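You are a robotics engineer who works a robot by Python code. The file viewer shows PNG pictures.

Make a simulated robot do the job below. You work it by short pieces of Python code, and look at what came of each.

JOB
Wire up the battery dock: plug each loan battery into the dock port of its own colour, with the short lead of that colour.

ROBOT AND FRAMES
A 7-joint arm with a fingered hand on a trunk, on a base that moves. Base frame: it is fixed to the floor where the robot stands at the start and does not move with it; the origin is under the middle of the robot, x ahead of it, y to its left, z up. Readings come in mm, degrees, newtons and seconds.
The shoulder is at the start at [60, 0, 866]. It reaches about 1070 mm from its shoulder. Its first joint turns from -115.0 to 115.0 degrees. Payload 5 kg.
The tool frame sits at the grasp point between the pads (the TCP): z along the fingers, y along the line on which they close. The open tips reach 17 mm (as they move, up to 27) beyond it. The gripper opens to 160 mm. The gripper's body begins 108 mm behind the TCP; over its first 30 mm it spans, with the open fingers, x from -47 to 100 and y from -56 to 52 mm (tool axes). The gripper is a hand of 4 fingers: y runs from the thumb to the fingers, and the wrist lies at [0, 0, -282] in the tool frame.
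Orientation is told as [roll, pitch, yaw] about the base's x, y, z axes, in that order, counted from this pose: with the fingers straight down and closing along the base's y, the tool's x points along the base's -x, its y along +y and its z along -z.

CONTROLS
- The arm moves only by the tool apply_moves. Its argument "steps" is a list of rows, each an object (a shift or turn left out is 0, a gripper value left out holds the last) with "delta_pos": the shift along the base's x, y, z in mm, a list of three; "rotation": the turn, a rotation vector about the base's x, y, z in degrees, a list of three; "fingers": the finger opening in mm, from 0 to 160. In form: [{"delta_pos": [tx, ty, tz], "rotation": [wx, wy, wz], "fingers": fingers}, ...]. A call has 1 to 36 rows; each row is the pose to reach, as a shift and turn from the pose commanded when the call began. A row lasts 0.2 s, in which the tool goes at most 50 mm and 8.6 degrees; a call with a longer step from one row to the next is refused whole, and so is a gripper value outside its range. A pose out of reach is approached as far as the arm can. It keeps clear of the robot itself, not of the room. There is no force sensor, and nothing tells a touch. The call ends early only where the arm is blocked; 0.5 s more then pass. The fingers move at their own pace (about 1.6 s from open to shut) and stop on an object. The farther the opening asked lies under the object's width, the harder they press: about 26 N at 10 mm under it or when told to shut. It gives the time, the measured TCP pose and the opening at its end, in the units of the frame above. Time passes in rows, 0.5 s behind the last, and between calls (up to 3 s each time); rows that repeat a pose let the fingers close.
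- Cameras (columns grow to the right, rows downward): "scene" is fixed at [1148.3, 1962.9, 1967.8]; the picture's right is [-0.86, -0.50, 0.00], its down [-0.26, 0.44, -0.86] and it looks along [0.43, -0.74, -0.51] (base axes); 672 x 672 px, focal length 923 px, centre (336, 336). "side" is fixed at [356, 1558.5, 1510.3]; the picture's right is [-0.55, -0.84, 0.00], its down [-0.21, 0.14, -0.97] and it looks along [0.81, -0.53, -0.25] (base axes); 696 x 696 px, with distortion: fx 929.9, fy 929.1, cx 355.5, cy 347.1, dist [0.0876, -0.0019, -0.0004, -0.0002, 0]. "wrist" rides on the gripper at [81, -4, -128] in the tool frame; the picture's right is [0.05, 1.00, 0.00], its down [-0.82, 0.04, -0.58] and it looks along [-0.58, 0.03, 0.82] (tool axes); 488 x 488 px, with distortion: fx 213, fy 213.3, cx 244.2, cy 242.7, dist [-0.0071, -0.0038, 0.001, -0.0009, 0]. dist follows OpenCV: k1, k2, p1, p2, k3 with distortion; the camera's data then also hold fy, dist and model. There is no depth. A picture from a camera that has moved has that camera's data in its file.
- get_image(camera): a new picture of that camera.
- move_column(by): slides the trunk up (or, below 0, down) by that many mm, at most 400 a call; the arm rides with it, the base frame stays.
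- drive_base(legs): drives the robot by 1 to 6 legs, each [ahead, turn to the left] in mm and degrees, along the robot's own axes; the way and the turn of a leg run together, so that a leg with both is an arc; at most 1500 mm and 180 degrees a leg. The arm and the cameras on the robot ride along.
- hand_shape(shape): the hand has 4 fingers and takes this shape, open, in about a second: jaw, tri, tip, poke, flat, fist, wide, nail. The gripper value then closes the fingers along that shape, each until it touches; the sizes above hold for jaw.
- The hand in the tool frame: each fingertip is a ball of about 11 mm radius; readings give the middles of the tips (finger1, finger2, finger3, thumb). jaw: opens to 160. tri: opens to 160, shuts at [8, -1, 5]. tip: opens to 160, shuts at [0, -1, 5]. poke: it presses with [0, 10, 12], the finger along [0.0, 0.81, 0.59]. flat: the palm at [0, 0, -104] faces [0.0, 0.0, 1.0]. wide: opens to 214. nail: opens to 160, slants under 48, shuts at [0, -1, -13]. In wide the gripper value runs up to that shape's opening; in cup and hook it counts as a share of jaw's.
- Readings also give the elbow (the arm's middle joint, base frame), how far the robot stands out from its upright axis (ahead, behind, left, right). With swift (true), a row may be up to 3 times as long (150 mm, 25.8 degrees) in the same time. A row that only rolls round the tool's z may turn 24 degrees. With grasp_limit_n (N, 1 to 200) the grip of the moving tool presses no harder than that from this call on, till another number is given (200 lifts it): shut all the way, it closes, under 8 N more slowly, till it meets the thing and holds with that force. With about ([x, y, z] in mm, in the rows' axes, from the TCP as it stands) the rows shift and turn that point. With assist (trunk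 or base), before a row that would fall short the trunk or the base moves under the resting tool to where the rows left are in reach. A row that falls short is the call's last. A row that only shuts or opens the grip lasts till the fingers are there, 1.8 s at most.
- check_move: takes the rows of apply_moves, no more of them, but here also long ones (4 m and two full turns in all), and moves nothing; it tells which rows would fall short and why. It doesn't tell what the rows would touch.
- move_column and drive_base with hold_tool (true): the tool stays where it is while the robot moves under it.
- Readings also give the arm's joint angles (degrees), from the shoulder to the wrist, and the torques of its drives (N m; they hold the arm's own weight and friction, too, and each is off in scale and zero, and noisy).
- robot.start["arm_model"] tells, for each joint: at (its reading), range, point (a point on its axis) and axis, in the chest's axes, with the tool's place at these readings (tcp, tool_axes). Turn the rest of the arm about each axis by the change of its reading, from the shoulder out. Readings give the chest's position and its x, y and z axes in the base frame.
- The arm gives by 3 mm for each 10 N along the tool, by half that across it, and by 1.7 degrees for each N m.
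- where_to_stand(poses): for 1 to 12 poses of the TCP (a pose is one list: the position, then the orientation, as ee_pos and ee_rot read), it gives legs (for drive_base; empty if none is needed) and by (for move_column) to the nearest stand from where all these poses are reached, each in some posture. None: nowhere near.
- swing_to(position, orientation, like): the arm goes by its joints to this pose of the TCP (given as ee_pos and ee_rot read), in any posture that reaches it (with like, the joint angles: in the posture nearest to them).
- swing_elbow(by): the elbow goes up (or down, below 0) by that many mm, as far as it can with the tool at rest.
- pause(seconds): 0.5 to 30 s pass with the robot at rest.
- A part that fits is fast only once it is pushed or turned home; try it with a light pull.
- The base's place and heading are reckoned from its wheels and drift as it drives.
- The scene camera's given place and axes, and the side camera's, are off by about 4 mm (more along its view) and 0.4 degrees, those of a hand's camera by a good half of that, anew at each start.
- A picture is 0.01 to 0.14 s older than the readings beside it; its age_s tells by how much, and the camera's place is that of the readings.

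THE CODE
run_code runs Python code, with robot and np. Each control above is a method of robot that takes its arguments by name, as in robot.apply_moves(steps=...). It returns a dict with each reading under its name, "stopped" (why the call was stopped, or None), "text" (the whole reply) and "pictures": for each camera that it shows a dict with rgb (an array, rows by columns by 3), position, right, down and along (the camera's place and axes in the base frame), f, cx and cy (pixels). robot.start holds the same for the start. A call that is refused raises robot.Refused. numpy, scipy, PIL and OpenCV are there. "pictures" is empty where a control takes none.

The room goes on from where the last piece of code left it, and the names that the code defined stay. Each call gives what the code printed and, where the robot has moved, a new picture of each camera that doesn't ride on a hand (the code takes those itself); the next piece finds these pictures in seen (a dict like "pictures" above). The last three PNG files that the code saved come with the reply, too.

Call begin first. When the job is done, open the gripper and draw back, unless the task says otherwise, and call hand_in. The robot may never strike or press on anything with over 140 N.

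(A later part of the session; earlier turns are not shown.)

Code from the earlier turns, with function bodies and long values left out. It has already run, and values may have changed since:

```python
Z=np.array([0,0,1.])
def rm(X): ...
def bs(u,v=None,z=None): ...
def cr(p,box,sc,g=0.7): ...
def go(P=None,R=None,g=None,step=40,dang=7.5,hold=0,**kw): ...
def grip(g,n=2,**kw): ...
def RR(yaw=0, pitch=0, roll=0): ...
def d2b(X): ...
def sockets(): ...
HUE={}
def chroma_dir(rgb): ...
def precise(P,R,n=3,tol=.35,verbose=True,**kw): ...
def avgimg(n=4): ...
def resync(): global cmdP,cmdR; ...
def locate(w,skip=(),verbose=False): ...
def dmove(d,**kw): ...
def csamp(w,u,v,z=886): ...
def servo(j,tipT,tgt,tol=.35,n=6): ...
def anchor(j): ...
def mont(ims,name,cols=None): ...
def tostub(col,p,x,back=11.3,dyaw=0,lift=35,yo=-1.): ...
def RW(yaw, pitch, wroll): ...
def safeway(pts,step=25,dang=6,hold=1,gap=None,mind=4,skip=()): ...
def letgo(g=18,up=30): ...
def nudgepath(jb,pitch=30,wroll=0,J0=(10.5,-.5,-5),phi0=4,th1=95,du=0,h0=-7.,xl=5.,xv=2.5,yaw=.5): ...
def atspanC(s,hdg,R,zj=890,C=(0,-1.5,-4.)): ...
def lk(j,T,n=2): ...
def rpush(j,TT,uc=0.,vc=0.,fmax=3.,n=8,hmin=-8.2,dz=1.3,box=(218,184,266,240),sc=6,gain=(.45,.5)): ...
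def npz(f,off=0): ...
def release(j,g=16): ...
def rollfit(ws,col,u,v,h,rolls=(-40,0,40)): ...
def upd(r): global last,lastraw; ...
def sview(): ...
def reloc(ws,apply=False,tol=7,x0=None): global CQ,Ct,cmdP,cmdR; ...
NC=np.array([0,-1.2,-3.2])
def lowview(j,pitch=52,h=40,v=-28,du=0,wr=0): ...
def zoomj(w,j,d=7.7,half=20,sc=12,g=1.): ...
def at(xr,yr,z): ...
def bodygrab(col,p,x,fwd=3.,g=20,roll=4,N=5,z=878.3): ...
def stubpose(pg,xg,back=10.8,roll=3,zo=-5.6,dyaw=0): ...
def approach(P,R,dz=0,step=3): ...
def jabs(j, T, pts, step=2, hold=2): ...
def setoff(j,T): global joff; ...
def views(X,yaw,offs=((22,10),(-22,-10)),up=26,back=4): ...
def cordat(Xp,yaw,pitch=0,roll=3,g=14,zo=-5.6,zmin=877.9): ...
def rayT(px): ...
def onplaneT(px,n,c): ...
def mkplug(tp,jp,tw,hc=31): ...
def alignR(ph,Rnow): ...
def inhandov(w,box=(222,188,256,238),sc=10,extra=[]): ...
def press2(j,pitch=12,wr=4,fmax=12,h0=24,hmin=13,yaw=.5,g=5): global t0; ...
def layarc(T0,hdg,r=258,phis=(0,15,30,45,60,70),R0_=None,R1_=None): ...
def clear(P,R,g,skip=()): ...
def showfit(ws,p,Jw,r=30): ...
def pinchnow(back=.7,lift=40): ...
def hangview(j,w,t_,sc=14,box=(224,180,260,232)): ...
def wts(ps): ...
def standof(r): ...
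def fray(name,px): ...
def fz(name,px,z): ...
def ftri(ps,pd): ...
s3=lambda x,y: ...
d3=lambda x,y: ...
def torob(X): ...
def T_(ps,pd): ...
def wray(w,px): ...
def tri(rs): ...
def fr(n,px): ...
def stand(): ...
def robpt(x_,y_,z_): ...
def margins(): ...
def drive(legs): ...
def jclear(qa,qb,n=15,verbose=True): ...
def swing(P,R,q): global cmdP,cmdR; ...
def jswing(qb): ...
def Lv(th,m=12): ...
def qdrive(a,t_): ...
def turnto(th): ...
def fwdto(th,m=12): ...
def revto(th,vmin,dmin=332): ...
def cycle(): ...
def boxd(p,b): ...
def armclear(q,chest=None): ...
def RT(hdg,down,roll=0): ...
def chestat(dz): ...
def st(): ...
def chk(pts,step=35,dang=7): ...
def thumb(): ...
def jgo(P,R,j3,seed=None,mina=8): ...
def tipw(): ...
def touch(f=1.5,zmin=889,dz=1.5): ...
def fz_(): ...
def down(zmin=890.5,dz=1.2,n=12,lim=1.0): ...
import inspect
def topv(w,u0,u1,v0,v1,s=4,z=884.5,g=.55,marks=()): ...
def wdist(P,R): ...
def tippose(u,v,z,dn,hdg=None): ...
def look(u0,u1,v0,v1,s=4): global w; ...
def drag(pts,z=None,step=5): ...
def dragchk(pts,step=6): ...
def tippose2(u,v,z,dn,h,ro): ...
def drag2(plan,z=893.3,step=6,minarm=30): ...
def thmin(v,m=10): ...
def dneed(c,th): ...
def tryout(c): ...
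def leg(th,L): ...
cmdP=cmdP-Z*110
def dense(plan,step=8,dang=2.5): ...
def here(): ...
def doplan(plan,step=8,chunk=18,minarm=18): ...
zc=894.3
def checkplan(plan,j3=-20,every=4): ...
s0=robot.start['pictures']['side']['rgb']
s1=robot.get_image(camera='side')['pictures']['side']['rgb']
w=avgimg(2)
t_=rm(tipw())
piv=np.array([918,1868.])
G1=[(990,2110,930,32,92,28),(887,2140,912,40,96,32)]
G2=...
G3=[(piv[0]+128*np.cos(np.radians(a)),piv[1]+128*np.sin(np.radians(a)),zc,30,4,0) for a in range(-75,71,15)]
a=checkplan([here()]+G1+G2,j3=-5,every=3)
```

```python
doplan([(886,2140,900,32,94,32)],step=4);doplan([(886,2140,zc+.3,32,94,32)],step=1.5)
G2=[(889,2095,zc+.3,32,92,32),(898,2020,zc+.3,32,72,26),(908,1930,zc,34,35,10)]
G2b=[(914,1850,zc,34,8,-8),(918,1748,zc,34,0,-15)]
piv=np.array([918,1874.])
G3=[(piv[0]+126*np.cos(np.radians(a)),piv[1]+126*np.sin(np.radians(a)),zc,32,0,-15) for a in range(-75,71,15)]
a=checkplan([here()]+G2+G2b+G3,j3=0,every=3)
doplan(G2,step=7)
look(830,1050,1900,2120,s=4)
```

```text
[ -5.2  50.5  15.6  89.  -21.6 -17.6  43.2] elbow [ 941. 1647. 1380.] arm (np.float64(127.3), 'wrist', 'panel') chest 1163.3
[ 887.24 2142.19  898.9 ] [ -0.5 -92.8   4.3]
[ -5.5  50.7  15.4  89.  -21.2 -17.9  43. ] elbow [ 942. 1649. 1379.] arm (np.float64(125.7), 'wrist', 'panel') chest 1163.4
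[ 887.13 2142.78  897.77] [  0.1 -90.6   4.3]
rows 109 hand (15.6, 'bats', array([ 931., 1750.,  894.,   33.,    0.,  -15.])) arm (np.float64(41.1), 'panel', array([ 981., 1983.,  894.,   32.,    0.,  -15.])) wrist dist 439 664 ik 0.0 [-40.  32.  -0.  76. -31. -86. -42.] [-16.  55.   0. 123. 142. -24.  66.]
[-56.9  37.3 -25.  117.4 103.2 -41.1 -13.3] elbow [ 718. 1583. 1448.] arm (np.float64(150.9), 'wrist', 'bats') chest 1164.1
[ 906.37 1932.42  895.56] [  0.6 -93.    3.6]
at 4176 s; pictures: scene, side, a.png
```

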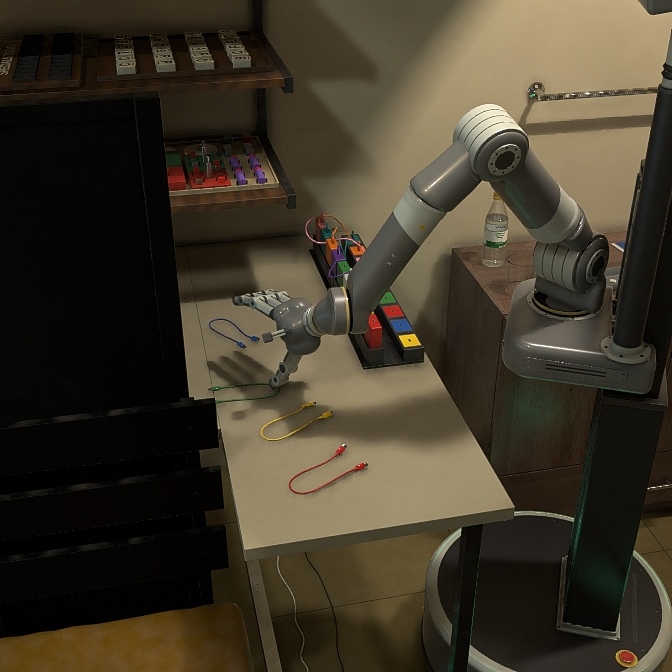

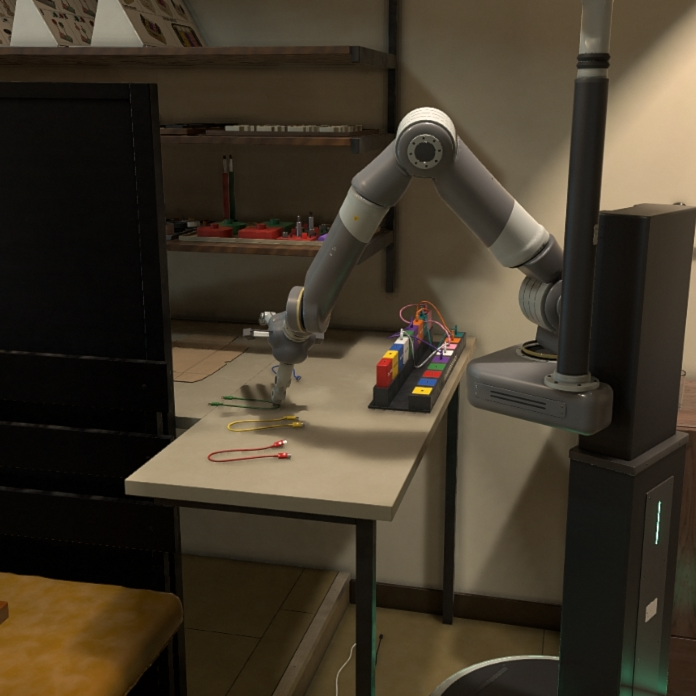

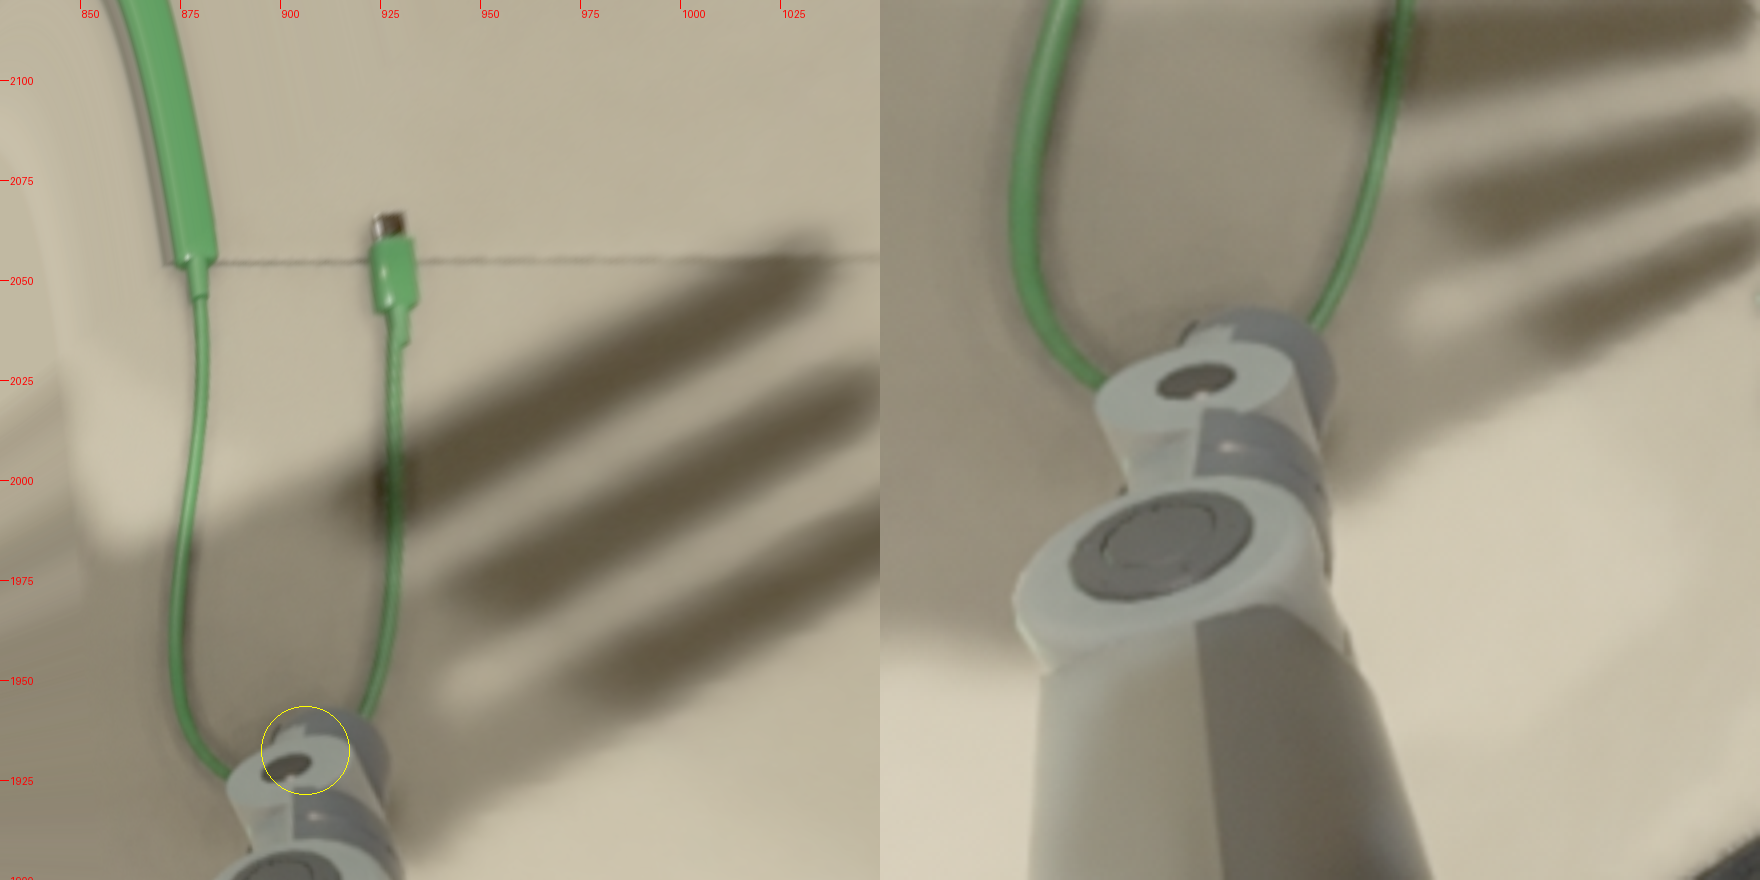

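```python
G3=[(piv[0]-8+(126+i*1.2)*np.cos(np.radians(a)),piv[1]-4+(124+i*1.2)*np.sin(np.radians(a)),zc,32,0,-15) for i,a in enumerate(range(-75,76,15))]
a=checkplan([here()]+G2b+G3,j3=-10,every=3)
if a[0]>8:
    doplan(G2b+G3,step=7)
    e=np.array(G3[-1]);doplan([e+[0,-6,3,0,0,0],e+[0,-10,70,0,0,0]],step=12)
```

```text
rows 80 hand (15.2, 'bats', array([ 930., 1749.,  894.,   33.,    0.,  -15.])) arm (np.float64(22.9), 'panel', array([ 946., 2001.,  894.,   32.,    0.,  -15.])) wrist dist 439 686 ik 0.0 [-49.  33. -10.  70. 104. -85. -47.] [-34.  59. -10. 124. 152. -52. -12.]
[-39.5  58.8  -9.6  69.2 152.3 -85.6 -47.1] elbow [ 769. 1691. 1330.] arm (np.float64(21.3), 'wrist', 'panel') chest 1163.8
[ 947.22 2001.74  897.45] [ -0.1 -92.3   4.2]
[-39.5  51.3  -9.   72.4 153.1 -88.9 -48.9] elbow [ 770. 1663. 1378.] arm (np.float64(31.8), 'wrist', 'panel') chest 1163.8
[ 946.08 1992.31  963.48] [ -0.4 -92.9   3.8]
at 4197 s; pictures: scene, side
```

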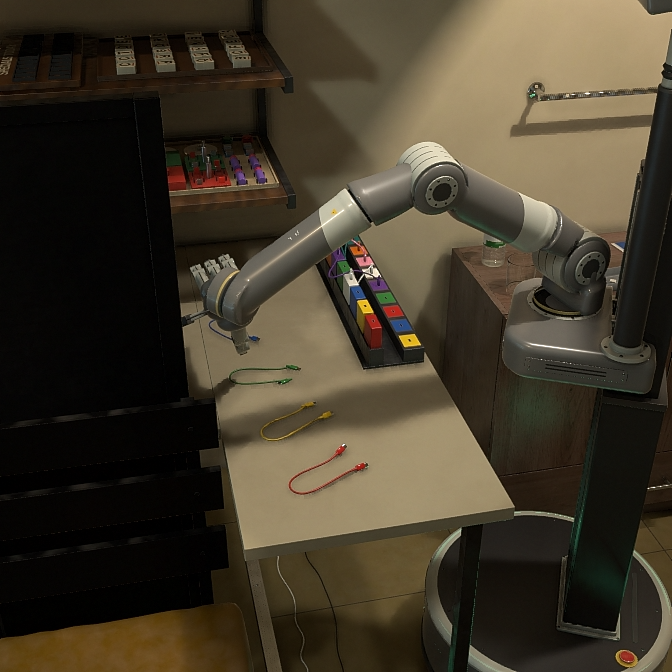

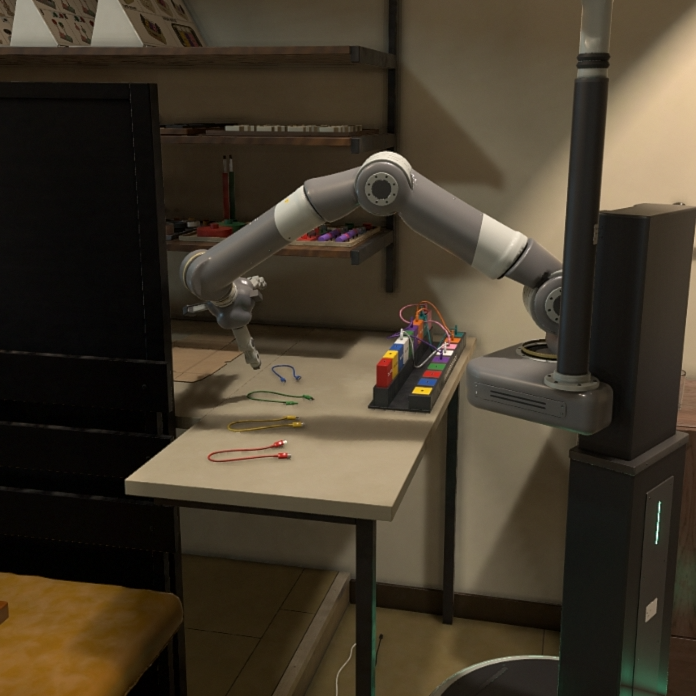

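```python
doplan([(950,1930,1000,32,20,0),(960,1930,1020,35,70,0)],step=25)
jgo(bs(930,1850,1130),RR(-110,0,0),-10,seed=[-25,15,-10,98,-18,80,-17])
jgo(bs(950,1830,1140),RR(.5,0,0),0)
drive([(0,80-stand()[1]),(-108,0),(0,-15)])
r=upd(robot.move_column(by=-95));cmdP=cmdP-Z*95;print(rm(cmdP));st()
```

```text
[-20.1  14.   -2.  125.   39.  -18.8 -21.8] elbow [ 849. 1478. 1530.] arm (np.float64(184.0), 'wrist', 'bats') chest 1163.8
[ 962.69 1931.38 1018.87] [ -0.4 -92.9   3.8]
like [-25.  15. -10.  98. -20.  79. -16.] 0.0 arm (np.float64(184.0), 'wrist', 'bats') hand 104.5 thumb above desk 125.5
None [-25.1, 14.9, -10.4, 98.1, -19.7, 79.5, -16.0] [ 0.62  0.06 -1.09] chest 1164.3146228711848
[-25.1  14.9 -10.4  98.1 -19.7  79.5 -16. ] elbow [ 843. 1482. 1528.] arm (np.float64(227.6), 'wrist', 'panel') chest 1164.3
like [ -13.   12.    0.  100.  -23.   80. -127.] 0.0 arm (np.float64(226.0), 'wrist', 'shelf2') hand 107.3 thumb above desk 233.7
None [-10.9, 12.1, 2.9, 100.2, -23.1, 80.0, -126.8] [-0.22  0.41 -1.79] chest 1164.3146228711848
[ -10.9   12.1    2.9  100.2  -23.1   80.  -126.8] elbow [ 863. 1463. 1536.] arm (np.float64(225.4), 'wrist', 'shelf2') chest 1164.3
None took 3.2
stand [ 786.1 1190. ] 64.2 column to desk 379.0 base to cabinet 136.4 to step 459 chest z 1164.2
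[ 915.71 1731.84 1044.93]
[ -11.1   12.1    2.8  100.3  -23.5   79.9 -126.5] elbow [ 841. 1362. 1439.] arm (np.float64(202.2), 'wrist', 'bats') chest 1069.1
at 4216 s; pictures: scene, side
```

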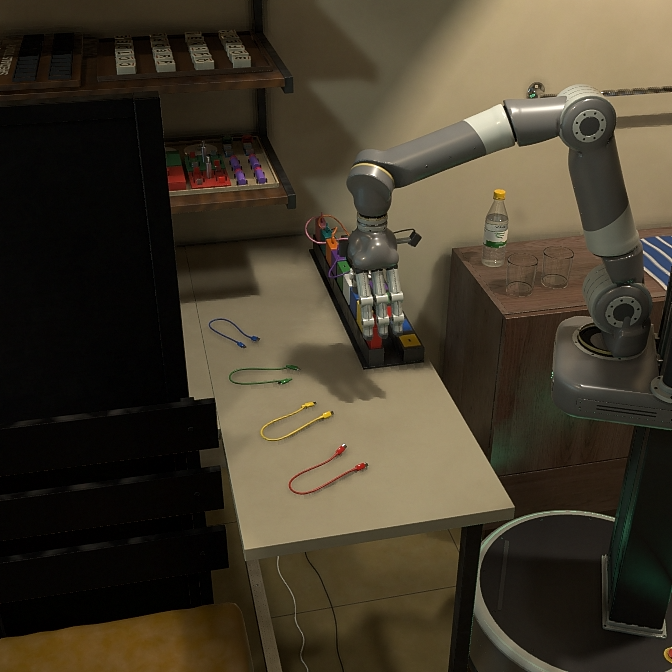

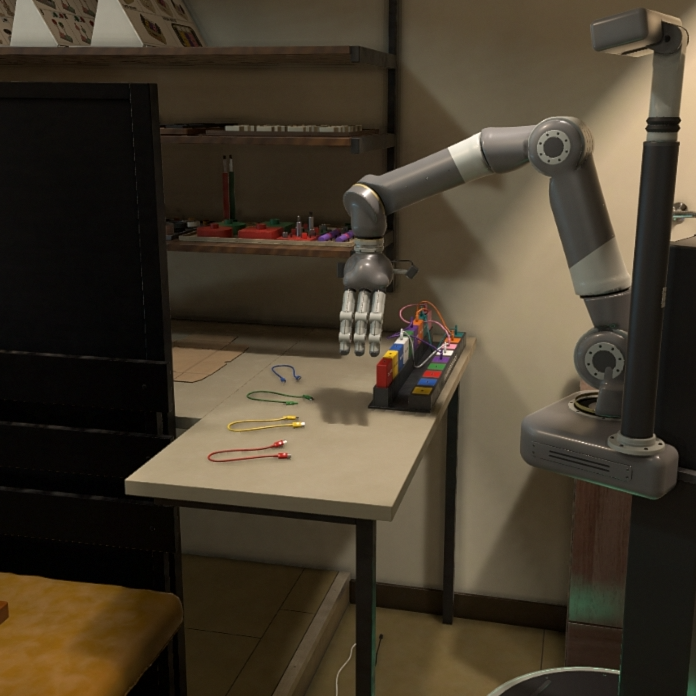

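```python
go(bs(930,1760,1095),RR(.5,-5,0),step=30);go(bs(1030,1775,1095),RR(.5,-5,0),step=30,hold=2)
resync();w=avgimg(3);x=reloc([w],apply=True,tol=12)
upd(robot.hand_shape(shape='nail'));grip(30)
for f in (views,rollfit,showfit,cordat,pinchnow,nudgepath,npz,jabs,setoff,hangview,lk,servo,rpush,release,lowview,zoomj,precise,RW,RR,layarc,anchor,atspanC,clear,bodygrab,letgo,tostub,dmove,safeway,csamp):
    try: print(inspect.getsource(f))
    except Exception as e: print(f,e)
print(HUE.keys(),NC)
```

```text
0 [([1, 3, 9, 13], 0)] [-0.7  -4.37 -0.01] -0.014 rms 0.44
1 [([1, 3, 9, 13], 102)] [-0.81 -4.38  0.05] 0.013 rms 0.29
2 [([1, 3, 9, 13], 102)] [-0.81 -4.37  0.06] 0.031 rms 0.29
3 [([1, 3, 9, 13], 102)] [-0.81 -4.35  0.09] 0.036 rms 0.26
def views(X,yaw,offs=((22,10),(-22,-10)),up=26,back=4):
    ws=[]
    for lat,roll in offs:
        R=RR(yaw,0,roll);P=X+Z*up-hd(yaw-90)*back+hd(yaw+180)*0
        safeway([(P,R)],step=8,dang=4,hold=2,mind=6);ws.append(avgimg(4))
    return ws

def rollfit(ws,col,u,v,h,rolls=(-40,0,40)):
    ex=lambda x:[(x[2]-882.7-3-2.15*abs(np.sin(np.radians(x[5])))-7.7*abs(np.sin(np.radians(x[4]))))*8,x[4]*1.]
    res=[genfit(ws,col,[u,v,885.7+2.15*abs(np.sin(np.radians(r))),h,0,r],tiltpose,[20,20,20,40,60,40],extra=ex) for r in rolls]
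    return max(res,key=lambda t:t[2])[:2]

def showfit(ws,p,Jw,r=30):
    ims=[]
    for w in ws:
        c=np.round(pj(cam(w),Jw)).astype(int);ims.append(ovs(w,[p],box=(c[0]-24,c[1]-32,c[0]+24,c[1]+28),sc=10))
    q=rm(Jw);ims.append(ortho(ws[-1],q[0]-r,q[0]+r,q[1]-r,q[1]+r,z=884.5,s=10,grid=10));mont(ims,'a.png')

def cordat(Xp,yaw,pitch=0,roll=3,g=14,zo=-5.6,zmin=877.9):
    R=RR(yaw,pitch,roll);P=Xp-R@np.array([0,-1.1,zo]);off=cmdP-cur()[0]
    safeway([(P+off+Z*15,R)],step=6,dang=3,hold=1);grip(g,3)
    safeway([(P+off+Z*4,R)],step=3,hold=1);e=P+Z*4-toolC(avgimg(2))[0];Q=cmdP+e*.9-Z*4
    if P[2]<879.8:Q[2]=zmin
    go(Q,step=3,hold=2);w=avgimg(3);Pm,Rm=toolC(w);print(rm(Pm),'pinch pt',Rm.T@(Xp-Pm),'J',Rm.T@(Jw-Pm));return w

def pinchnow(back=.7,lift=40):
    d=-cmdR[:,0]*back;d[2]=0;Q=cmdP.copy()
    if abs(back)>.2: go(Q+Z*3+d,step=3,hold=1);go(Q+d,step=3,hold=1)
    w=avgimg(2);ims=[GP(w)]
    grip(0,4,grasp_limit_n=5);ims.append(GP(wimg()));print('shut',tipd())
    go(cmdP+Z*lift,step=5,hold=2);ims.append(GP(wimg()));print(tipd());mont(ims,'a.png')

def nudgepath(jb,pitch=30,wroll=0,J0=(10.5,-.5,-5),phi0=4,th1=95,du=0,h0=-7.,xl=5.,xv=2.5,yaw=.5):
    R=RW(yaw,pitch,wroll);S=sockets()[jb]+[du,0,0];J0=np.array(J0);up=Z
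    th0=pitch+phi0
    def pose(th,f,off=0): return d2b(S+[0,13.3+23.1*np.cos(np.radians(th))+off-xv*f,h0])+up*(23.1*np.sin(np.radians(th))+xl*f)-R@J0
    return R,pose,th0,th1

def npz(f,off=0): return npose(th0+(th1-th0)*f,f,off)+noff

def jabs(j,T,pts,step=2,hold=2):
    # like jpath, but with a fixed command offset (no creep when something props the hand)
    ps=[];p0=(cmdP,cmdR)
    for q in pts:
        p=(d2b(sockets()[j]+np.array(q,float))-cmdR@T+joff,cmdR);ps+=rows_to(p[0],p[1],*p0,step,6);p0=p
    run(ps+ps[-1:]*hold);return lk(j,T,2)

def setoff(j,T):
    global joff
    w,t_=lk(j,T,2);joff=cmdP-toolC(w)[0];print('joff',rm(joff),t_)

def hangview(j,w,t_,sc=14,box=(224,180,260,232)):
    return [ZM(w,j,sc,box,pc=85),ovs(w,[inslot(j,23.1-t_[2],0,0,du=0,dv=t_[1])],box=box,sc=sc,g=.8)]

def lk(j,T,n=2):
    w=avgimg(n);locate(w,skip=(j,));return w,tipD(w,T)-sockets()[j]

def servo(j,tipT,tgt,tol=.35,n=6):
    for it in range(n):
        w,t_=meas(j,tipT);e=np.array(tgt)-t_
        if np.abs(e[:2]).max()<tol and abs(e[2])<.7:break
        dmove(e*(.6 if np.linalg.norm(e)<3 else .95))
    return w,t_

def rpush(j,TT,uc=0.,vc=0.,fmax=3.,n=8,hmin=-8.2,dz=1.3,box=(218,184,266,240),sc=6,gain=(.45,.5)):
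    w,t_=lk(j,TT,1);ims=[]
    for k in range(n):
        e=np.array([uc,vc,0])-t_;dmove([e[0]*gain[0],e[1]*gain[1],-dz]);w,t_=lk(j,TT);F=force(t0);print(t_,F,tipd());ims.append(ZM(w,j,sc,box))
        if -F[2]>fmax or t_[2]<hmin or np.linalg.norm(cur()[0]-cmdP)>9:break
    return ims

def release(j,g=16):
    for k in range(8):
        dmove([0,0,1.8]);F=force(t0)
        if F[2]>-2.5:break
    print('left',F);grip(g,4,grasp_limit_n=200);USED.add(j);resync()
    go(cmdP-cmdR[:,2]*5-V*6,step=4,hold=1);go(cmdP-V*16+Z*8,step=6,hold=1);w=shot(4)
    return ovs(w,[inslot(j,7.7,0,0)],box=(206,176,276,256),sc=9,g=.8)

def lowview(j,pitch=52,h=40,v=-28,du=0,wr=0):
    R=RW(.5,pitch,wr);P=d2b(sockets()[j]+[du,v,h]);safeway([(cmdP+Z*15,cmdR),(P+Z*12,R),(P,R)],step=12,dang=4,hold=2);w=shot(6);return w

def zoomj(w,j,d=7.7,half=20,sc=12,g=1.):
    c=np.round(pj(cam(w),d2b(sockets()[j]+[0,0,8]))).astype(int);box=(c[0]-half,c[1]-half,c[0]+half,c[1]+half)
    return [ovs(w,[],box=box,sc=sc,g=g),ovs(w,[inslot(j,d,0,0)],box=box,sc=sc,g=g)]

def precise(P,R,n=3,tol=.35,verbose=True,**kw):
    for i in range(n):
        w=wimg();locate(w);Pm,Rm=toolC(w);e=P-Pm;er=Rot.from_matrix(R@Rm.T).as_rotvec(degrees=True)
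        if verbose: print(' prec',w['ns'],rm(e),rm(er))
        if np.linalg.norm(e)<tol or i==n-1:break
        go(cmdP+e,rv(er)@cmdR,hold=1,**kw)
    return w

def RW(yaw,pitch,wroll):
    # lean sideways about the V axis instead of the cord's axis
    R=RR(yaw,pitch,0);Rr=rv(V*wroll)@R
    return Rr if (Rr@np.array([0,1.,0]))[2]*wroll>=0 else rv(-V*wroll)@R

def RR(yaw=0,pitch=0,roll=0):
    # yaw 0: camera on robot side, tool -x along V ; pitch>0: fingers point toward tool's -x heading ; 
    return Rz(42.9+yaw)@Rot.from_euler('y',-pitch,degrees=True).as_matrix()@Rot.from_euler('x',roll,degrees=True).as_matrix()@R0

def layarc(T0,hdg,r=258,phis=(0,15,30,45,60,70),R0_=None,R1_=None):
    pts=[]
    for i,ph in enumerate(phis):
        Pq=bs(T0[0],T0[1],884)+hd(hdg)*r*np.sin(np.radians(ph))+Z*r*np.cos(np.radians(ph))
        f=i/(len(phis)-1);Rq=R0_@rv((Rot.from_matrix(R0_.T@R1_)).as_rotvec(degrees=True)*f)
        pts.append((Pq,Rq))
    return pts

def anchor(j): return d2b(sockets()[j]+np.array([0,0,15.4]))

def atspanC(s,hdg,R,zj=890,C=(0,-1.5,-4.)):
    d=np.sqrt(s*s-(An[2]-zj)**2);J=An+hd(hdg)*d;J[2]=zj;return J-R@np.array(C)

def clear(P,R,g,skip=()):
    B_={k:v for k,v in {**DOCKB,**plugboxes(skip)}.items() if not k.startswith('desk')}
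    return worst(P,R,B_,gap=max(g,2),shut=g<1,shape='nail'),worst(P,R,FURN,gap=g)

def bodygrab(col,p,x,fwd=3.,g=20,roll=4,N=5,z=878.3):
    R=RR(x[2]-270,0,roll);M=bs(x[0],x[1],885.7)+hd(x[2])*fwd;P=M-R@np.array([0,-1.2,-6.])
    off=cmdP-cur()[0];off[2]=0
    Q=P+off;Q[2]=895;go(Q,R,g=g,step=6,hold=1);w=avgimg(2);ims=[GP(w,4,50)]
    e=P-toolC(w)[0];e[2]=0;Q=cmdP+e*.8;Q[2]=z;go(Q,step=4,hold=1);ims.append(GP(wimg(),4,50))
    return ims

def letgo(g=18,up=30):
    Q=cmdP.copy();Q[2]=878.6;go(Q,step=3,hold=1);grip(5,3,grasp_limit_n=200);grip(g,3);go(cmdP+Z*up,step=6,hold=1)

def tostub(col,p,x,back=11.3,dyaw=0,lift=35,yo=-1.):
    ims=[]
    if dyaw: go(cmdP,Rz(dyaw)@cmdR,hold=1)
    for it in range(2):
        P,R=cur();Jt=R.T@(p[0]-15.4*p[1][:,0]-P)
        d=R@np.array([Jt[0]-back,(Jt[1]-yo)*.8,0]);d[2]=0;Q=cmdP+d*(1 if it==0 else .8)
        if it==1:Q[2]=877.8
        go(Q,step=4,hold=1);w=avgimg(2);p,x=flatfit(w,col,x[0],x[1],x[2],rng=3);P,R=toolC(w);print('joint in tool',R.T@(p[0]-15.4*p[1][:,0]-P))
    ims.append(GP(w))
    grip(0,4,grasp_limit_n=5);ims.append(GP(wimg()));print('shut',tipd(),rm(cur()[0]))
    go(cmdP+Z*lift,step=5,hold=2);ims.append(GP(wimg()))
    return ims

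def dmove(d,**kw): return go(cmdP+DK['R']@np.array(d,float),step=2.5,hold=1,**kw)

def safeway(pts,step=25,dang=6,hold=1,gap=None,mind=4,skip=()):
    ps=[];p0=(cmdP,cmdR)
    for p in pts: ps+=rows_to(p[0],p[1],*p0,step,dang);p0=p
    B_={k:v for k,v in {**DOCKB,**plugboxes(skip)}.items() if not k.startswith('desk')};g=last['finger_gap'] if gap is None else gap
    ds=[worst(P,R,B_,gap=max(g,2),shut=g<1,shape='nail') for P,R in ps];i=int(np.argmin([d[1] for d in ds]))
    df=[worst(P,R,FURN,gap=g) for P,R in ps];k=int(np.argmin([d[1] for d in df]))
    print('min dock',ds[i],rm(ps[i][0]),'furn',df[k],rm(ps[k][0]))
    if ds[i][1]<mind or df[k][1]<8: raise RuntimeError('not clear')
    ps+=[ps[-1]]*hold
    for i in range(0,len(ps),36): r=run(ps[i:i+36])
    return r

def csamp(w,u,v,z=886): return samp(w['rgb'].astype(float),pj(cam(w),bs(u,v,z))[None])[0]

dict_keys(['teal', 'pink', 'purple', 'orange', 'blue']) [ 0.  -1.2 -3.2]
at 4223 s; pictures: scene, side
```

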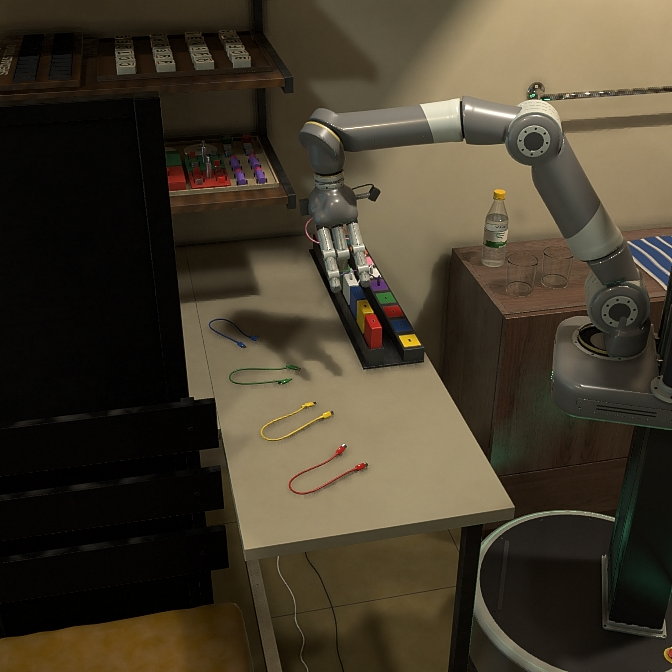

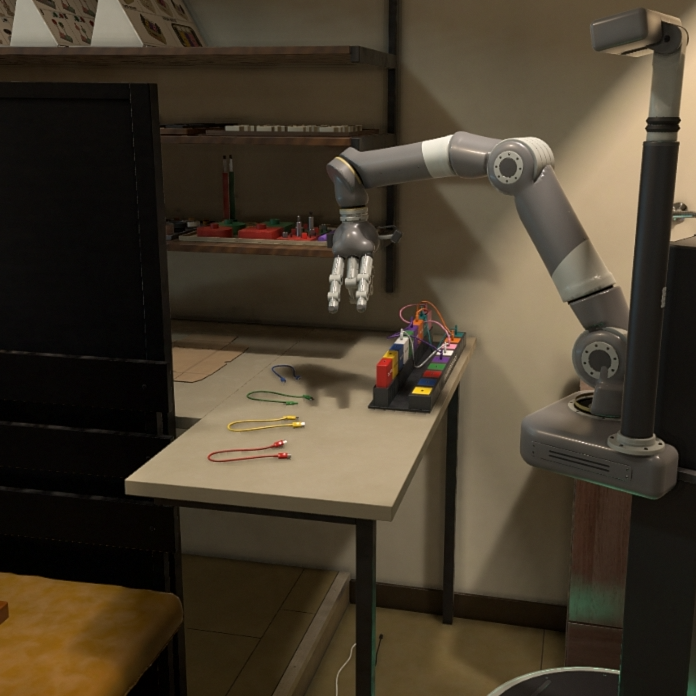

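```python
safeway([(bs(980,1860,1060),RR(-5,0,0)),(bs(935,1905,950),RR(-10,0,3))],step=25,hold=2)
w=avgimg(3);locate(w)
mont([topv(w,850,1030,1810,2030,s=4.2,g=.8),cr(w['rgb'],(120,60,370,310),3.7,.8)],'a.png')
print(HUE)
```

```text
min dock ('bats', 121.3, [88, -4, -137]) [ 935. 1905.  950.] furn ('bracket', 126.2, [0, -64, -48]) [1018.9  1788.14 1087.5 ]
{'teal': (array([-0.81,  0.47,  0.34]), 0.03, 0.6), 'pink': (array([ 0.81, -0.45, -0.36]), 0.04, 0.75), 'purple': (array([ 0.48, -0.81,  0.33]), 0.04, 0.6), 'orange': (array([ 0.75, -0.09, -0.66]), 0.13, 0.85), 'blue': (array([-0.64, -0.12,  0.76]), 0.04, 0.6)}
at 4226 s; pictures: scene, side, a.png
```

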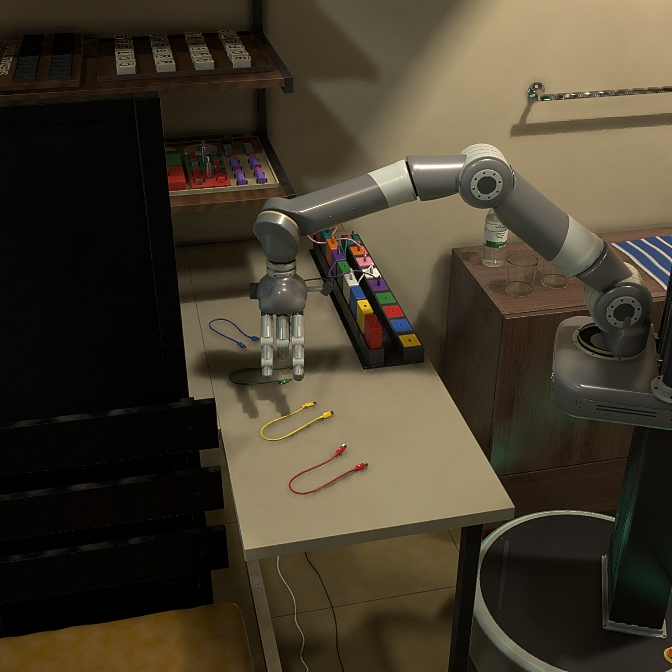

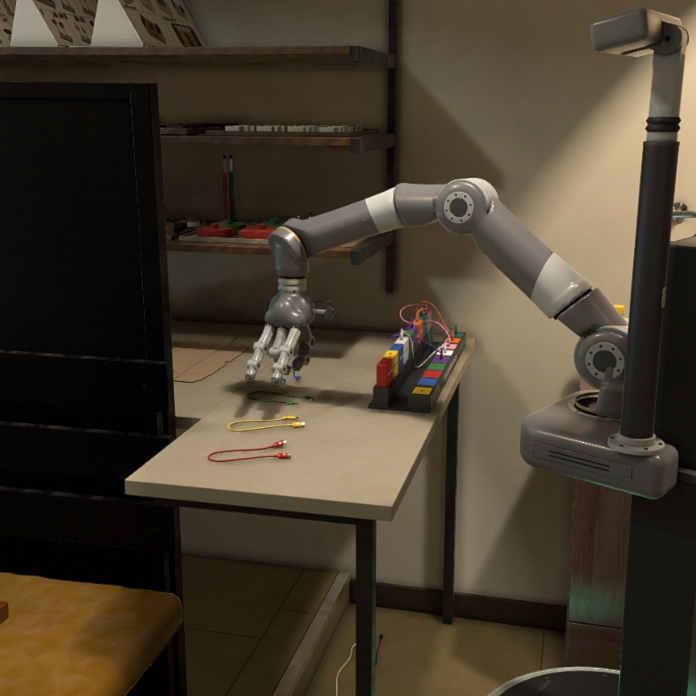

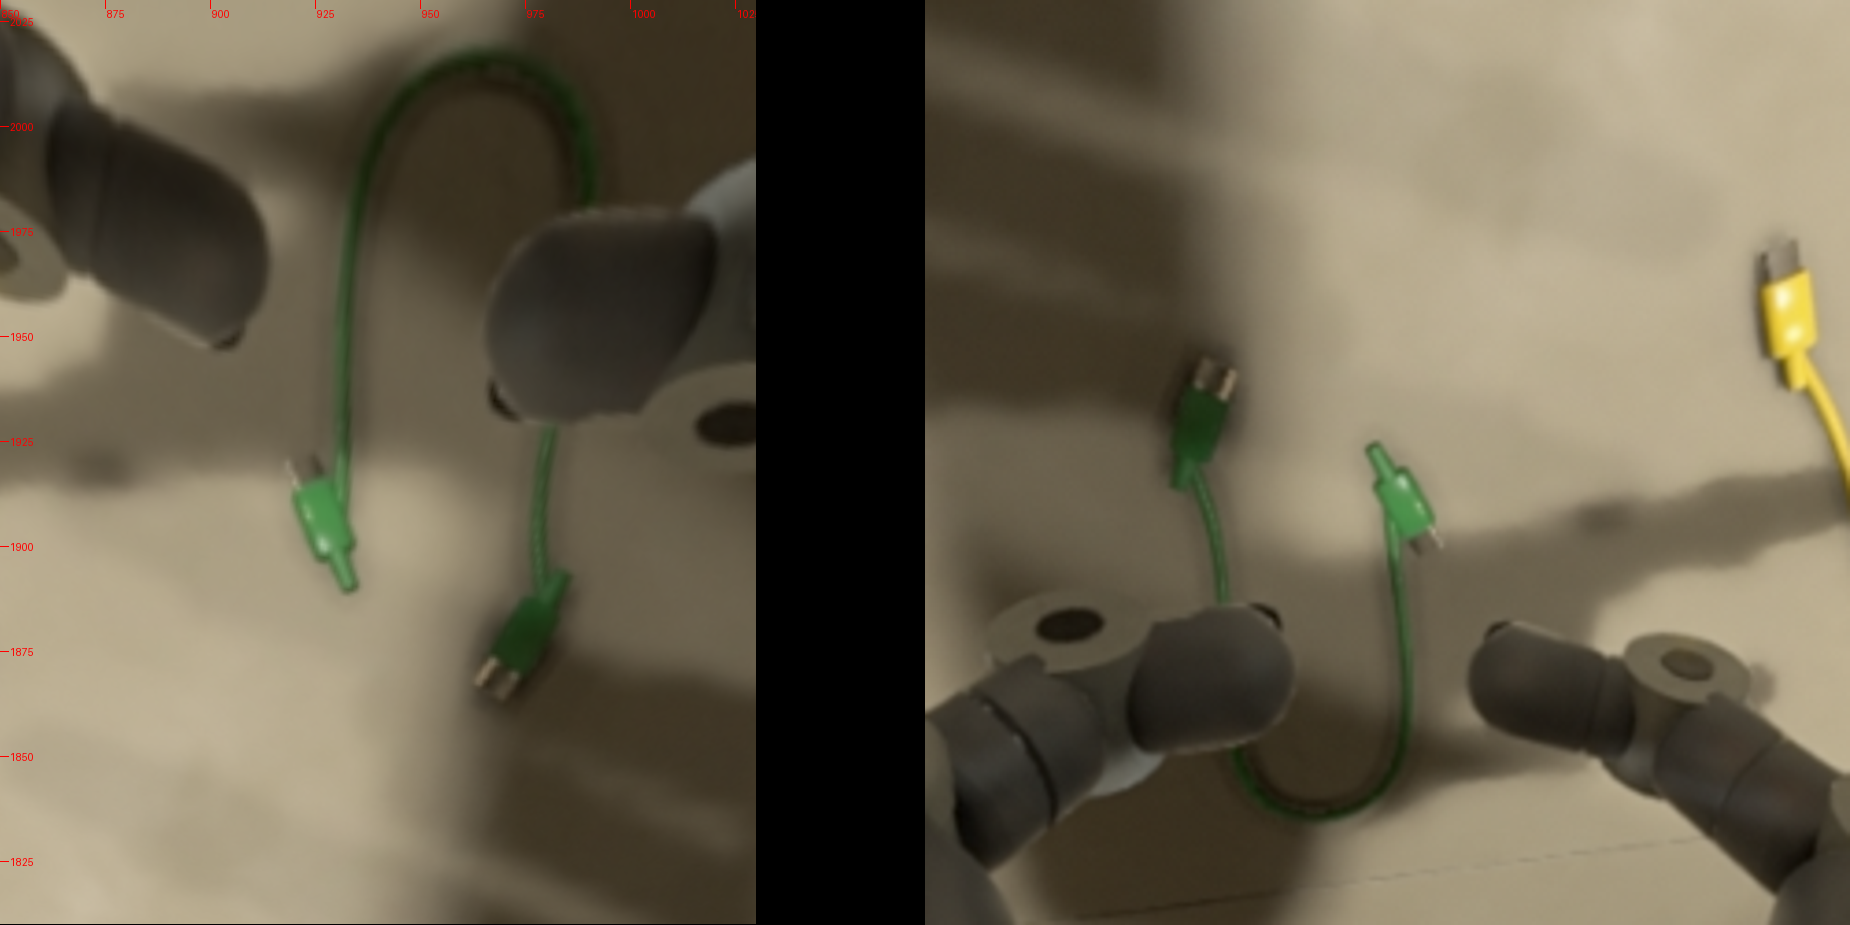

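```python
HUE['green']=(chroma_dir(csamp(w,927,1906)),.04,.6);print(HUE['green'],csamp(w,975,1880))
grip(14,3)
ws=views(bs(979,1900,884.4),3,offs=((0,10),(0,-2)))
p,x=rollfit(ws,'green',975.5,1880,238);Jw=p[0]-15.4*p[1][:,0];print(rm(Jw));showfit(ws,p,Jw)
```

```text
(array([-0.38,  0.82, -0.43]), 0.04, 0.6) [14.96 34.27  9.51]
min dock ('bats', 94.0, [88, -4, -137]) [ 978.79 1903.99  910.4 ] furn ('shelf1', 132.9, [0, 0, -290]) [ 978.79 1903.99  910.4 ]
min dock ('bats', 94.4, [88, -4, -137]) [ 978.79 1903.99  910.4 ] furn ('shelf1', 147.9, [0, 0, -290]) [ 978.79 1903.99  910.4 ]
fit [ 975.8  1876.81  887.56  238.69    1.59  -48.24] 100.5
fit [ 975.65 1877.11  886.38  241.76   -0.11   17.36] 78.1
fit [ 975.64 1877.13  886.38  241.8    -0.08   17.44] 77.4
[ 979.8  1883.38  887.77]
at 4231 s; pictures: scene, side, a.png
```

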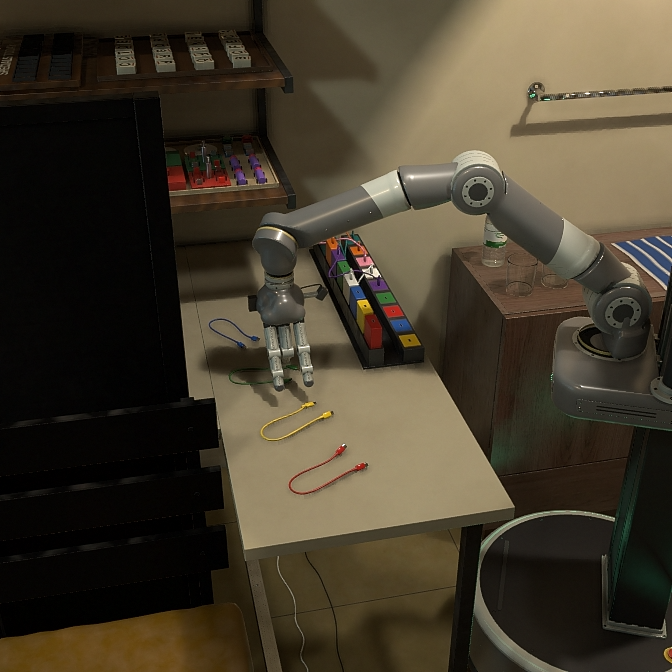

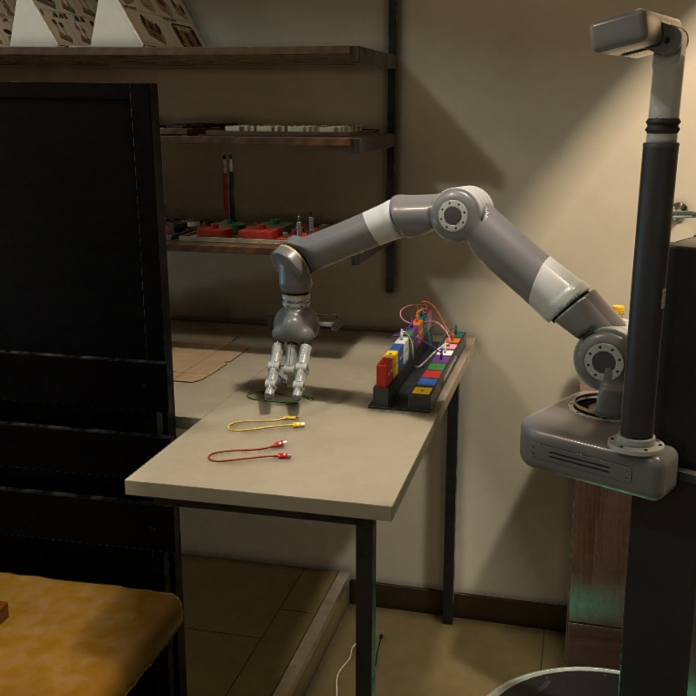

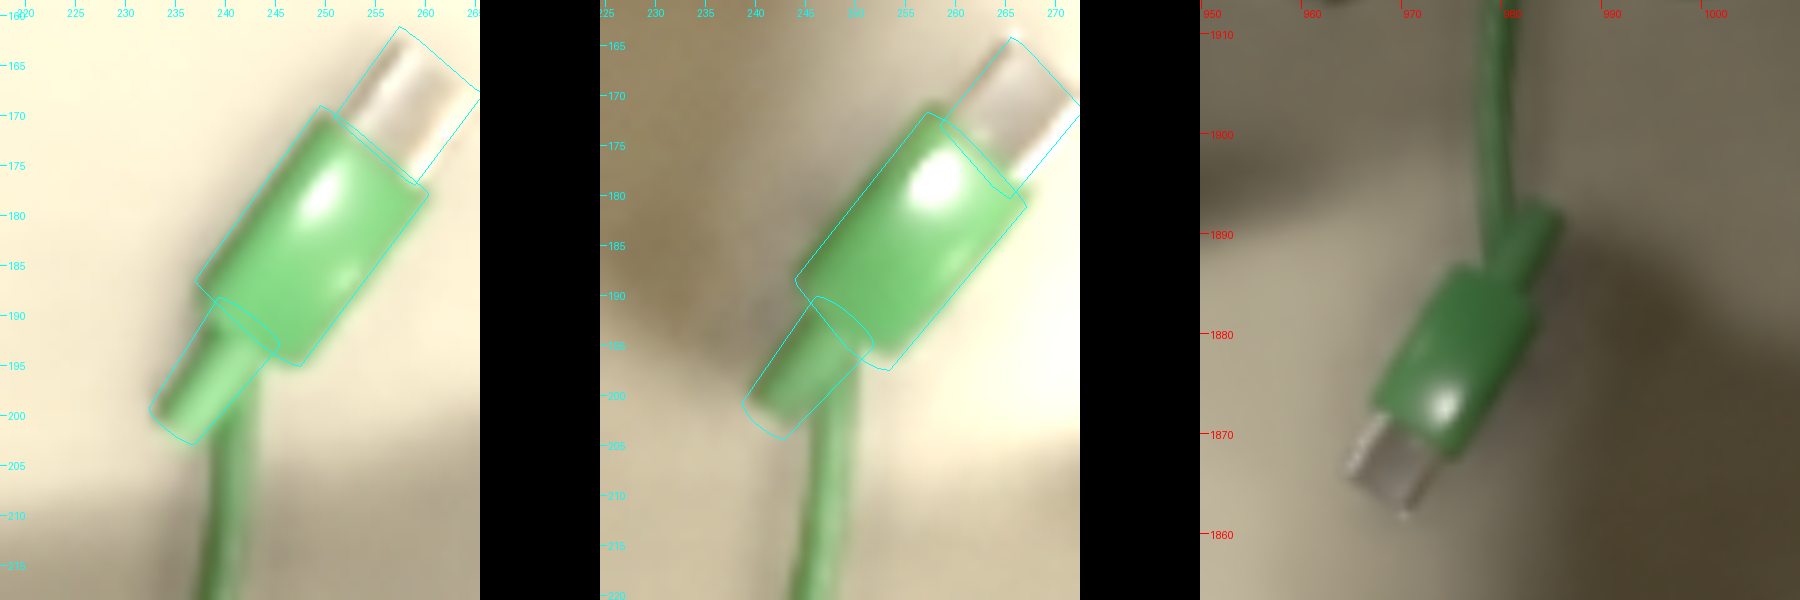

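```python
Jw=bs(979.5,1883.8,885.7);Xp=bs(979.2,1897.2,884.4)
w=cordat(Xp,2);pinchnow(.6)
```

```text
min dock ('bats', 79.5, [88, -4, -137]) [ 975.35 1897.07  893.56] furn ('panel', 167.8, [-30, 124, -14]) [ 977.93 1902.26  906.19]
min dock ('bats', 74.6, [88, -4, -137]) [ 975.35 1897.07  882.56] furn ('panel', 171.0, [-30, 124, -14]) [ 975.35 1897.07  890.81]
[ 978.01 1895.56  879.52] pinch pt [-1.6  -1.01 -4.94] J [11.79 -0.7  -6.26]
shut 18.8
18.8
at 4241 s; pictures: scene, side, a.png
```

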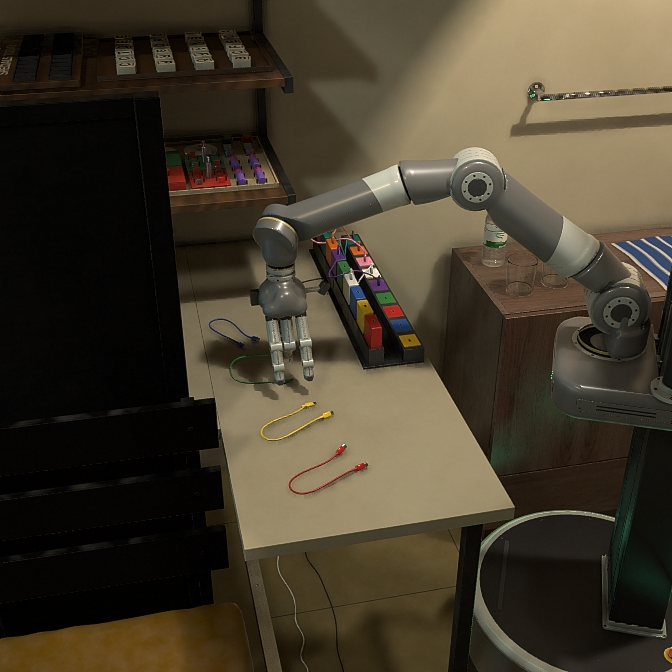

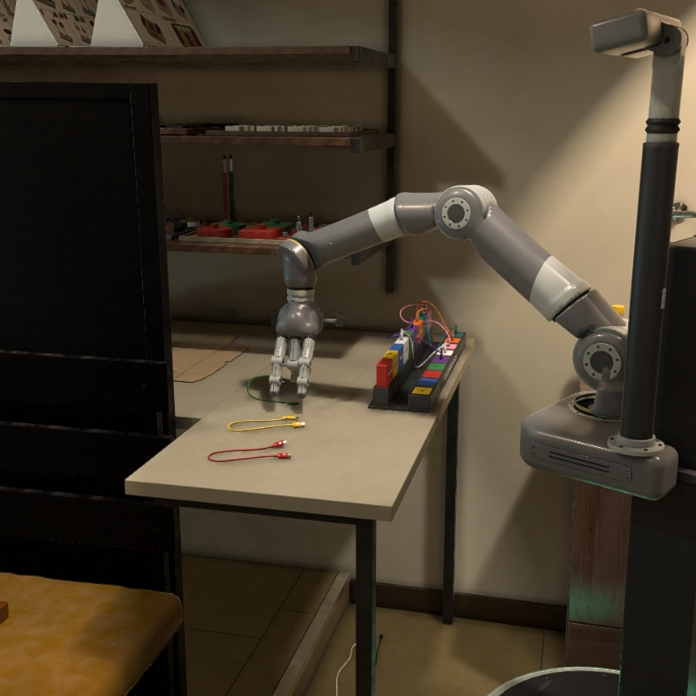

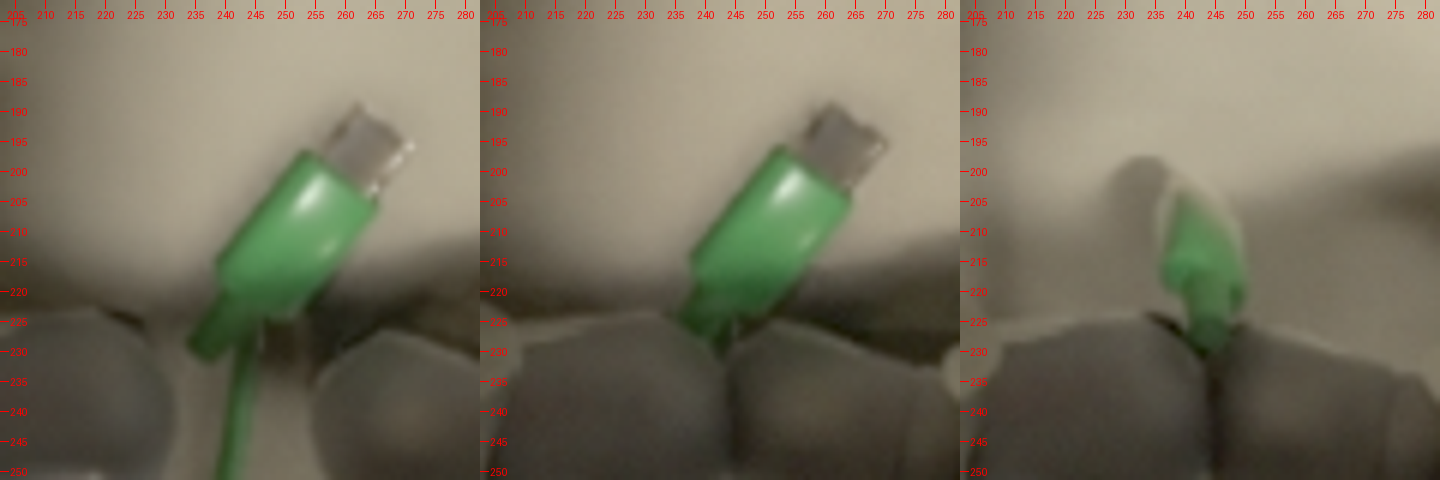

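```python
j=13;JT=np.array([12.7,-.5,-4.1]);Rb=RW(.5,22,12);S13=rm(d2b(sockets()[13]));print(S13)
def Jpose(j,q,R=None,T=None):
    R=Rb if R is None else R;T=JT if T is None else T
    return d2b(sockets()[j]+np.array(q,float))-R@T,R
safeway([(bs(1010,1880,990),RR(1,8,6)),(bs(1100,1810,1060),RW(.5,18,10)),Jpose(13,(-40,20,85))],step=12,hold=3)
w=avgimg(3);locate(w);st()
sc_=robot.get_image(camera='scene')['pictures']['scene']['rgb'];sd_=robot.get_image(camera='side')['pictures']['side']['rgb']
mont([cr(w['rgb'],(120,90,370,340),3.4,.8),cr(sd_,(320,270,480,420),5.5,.8)],'a.png')
```

```text
[1236.53 1707.68  980.69]
min dock ('plug12', 75.0, [0, -14, -14]) [1176.76 1754.51 1065.4 ] furn ('bracket', 35.8, [-20, -26, -125]) [1128.79 1789.19 1062.03]
[  28.1   26.3    8.    80.8   -0.7   80.1 -165.2] elbow [ 973. 1367. 1397.] arm (np.float64(111.9), 'wrist', 'bracket') chest 1067.9
at 4249 s; pictures: scene, side, a.png
```

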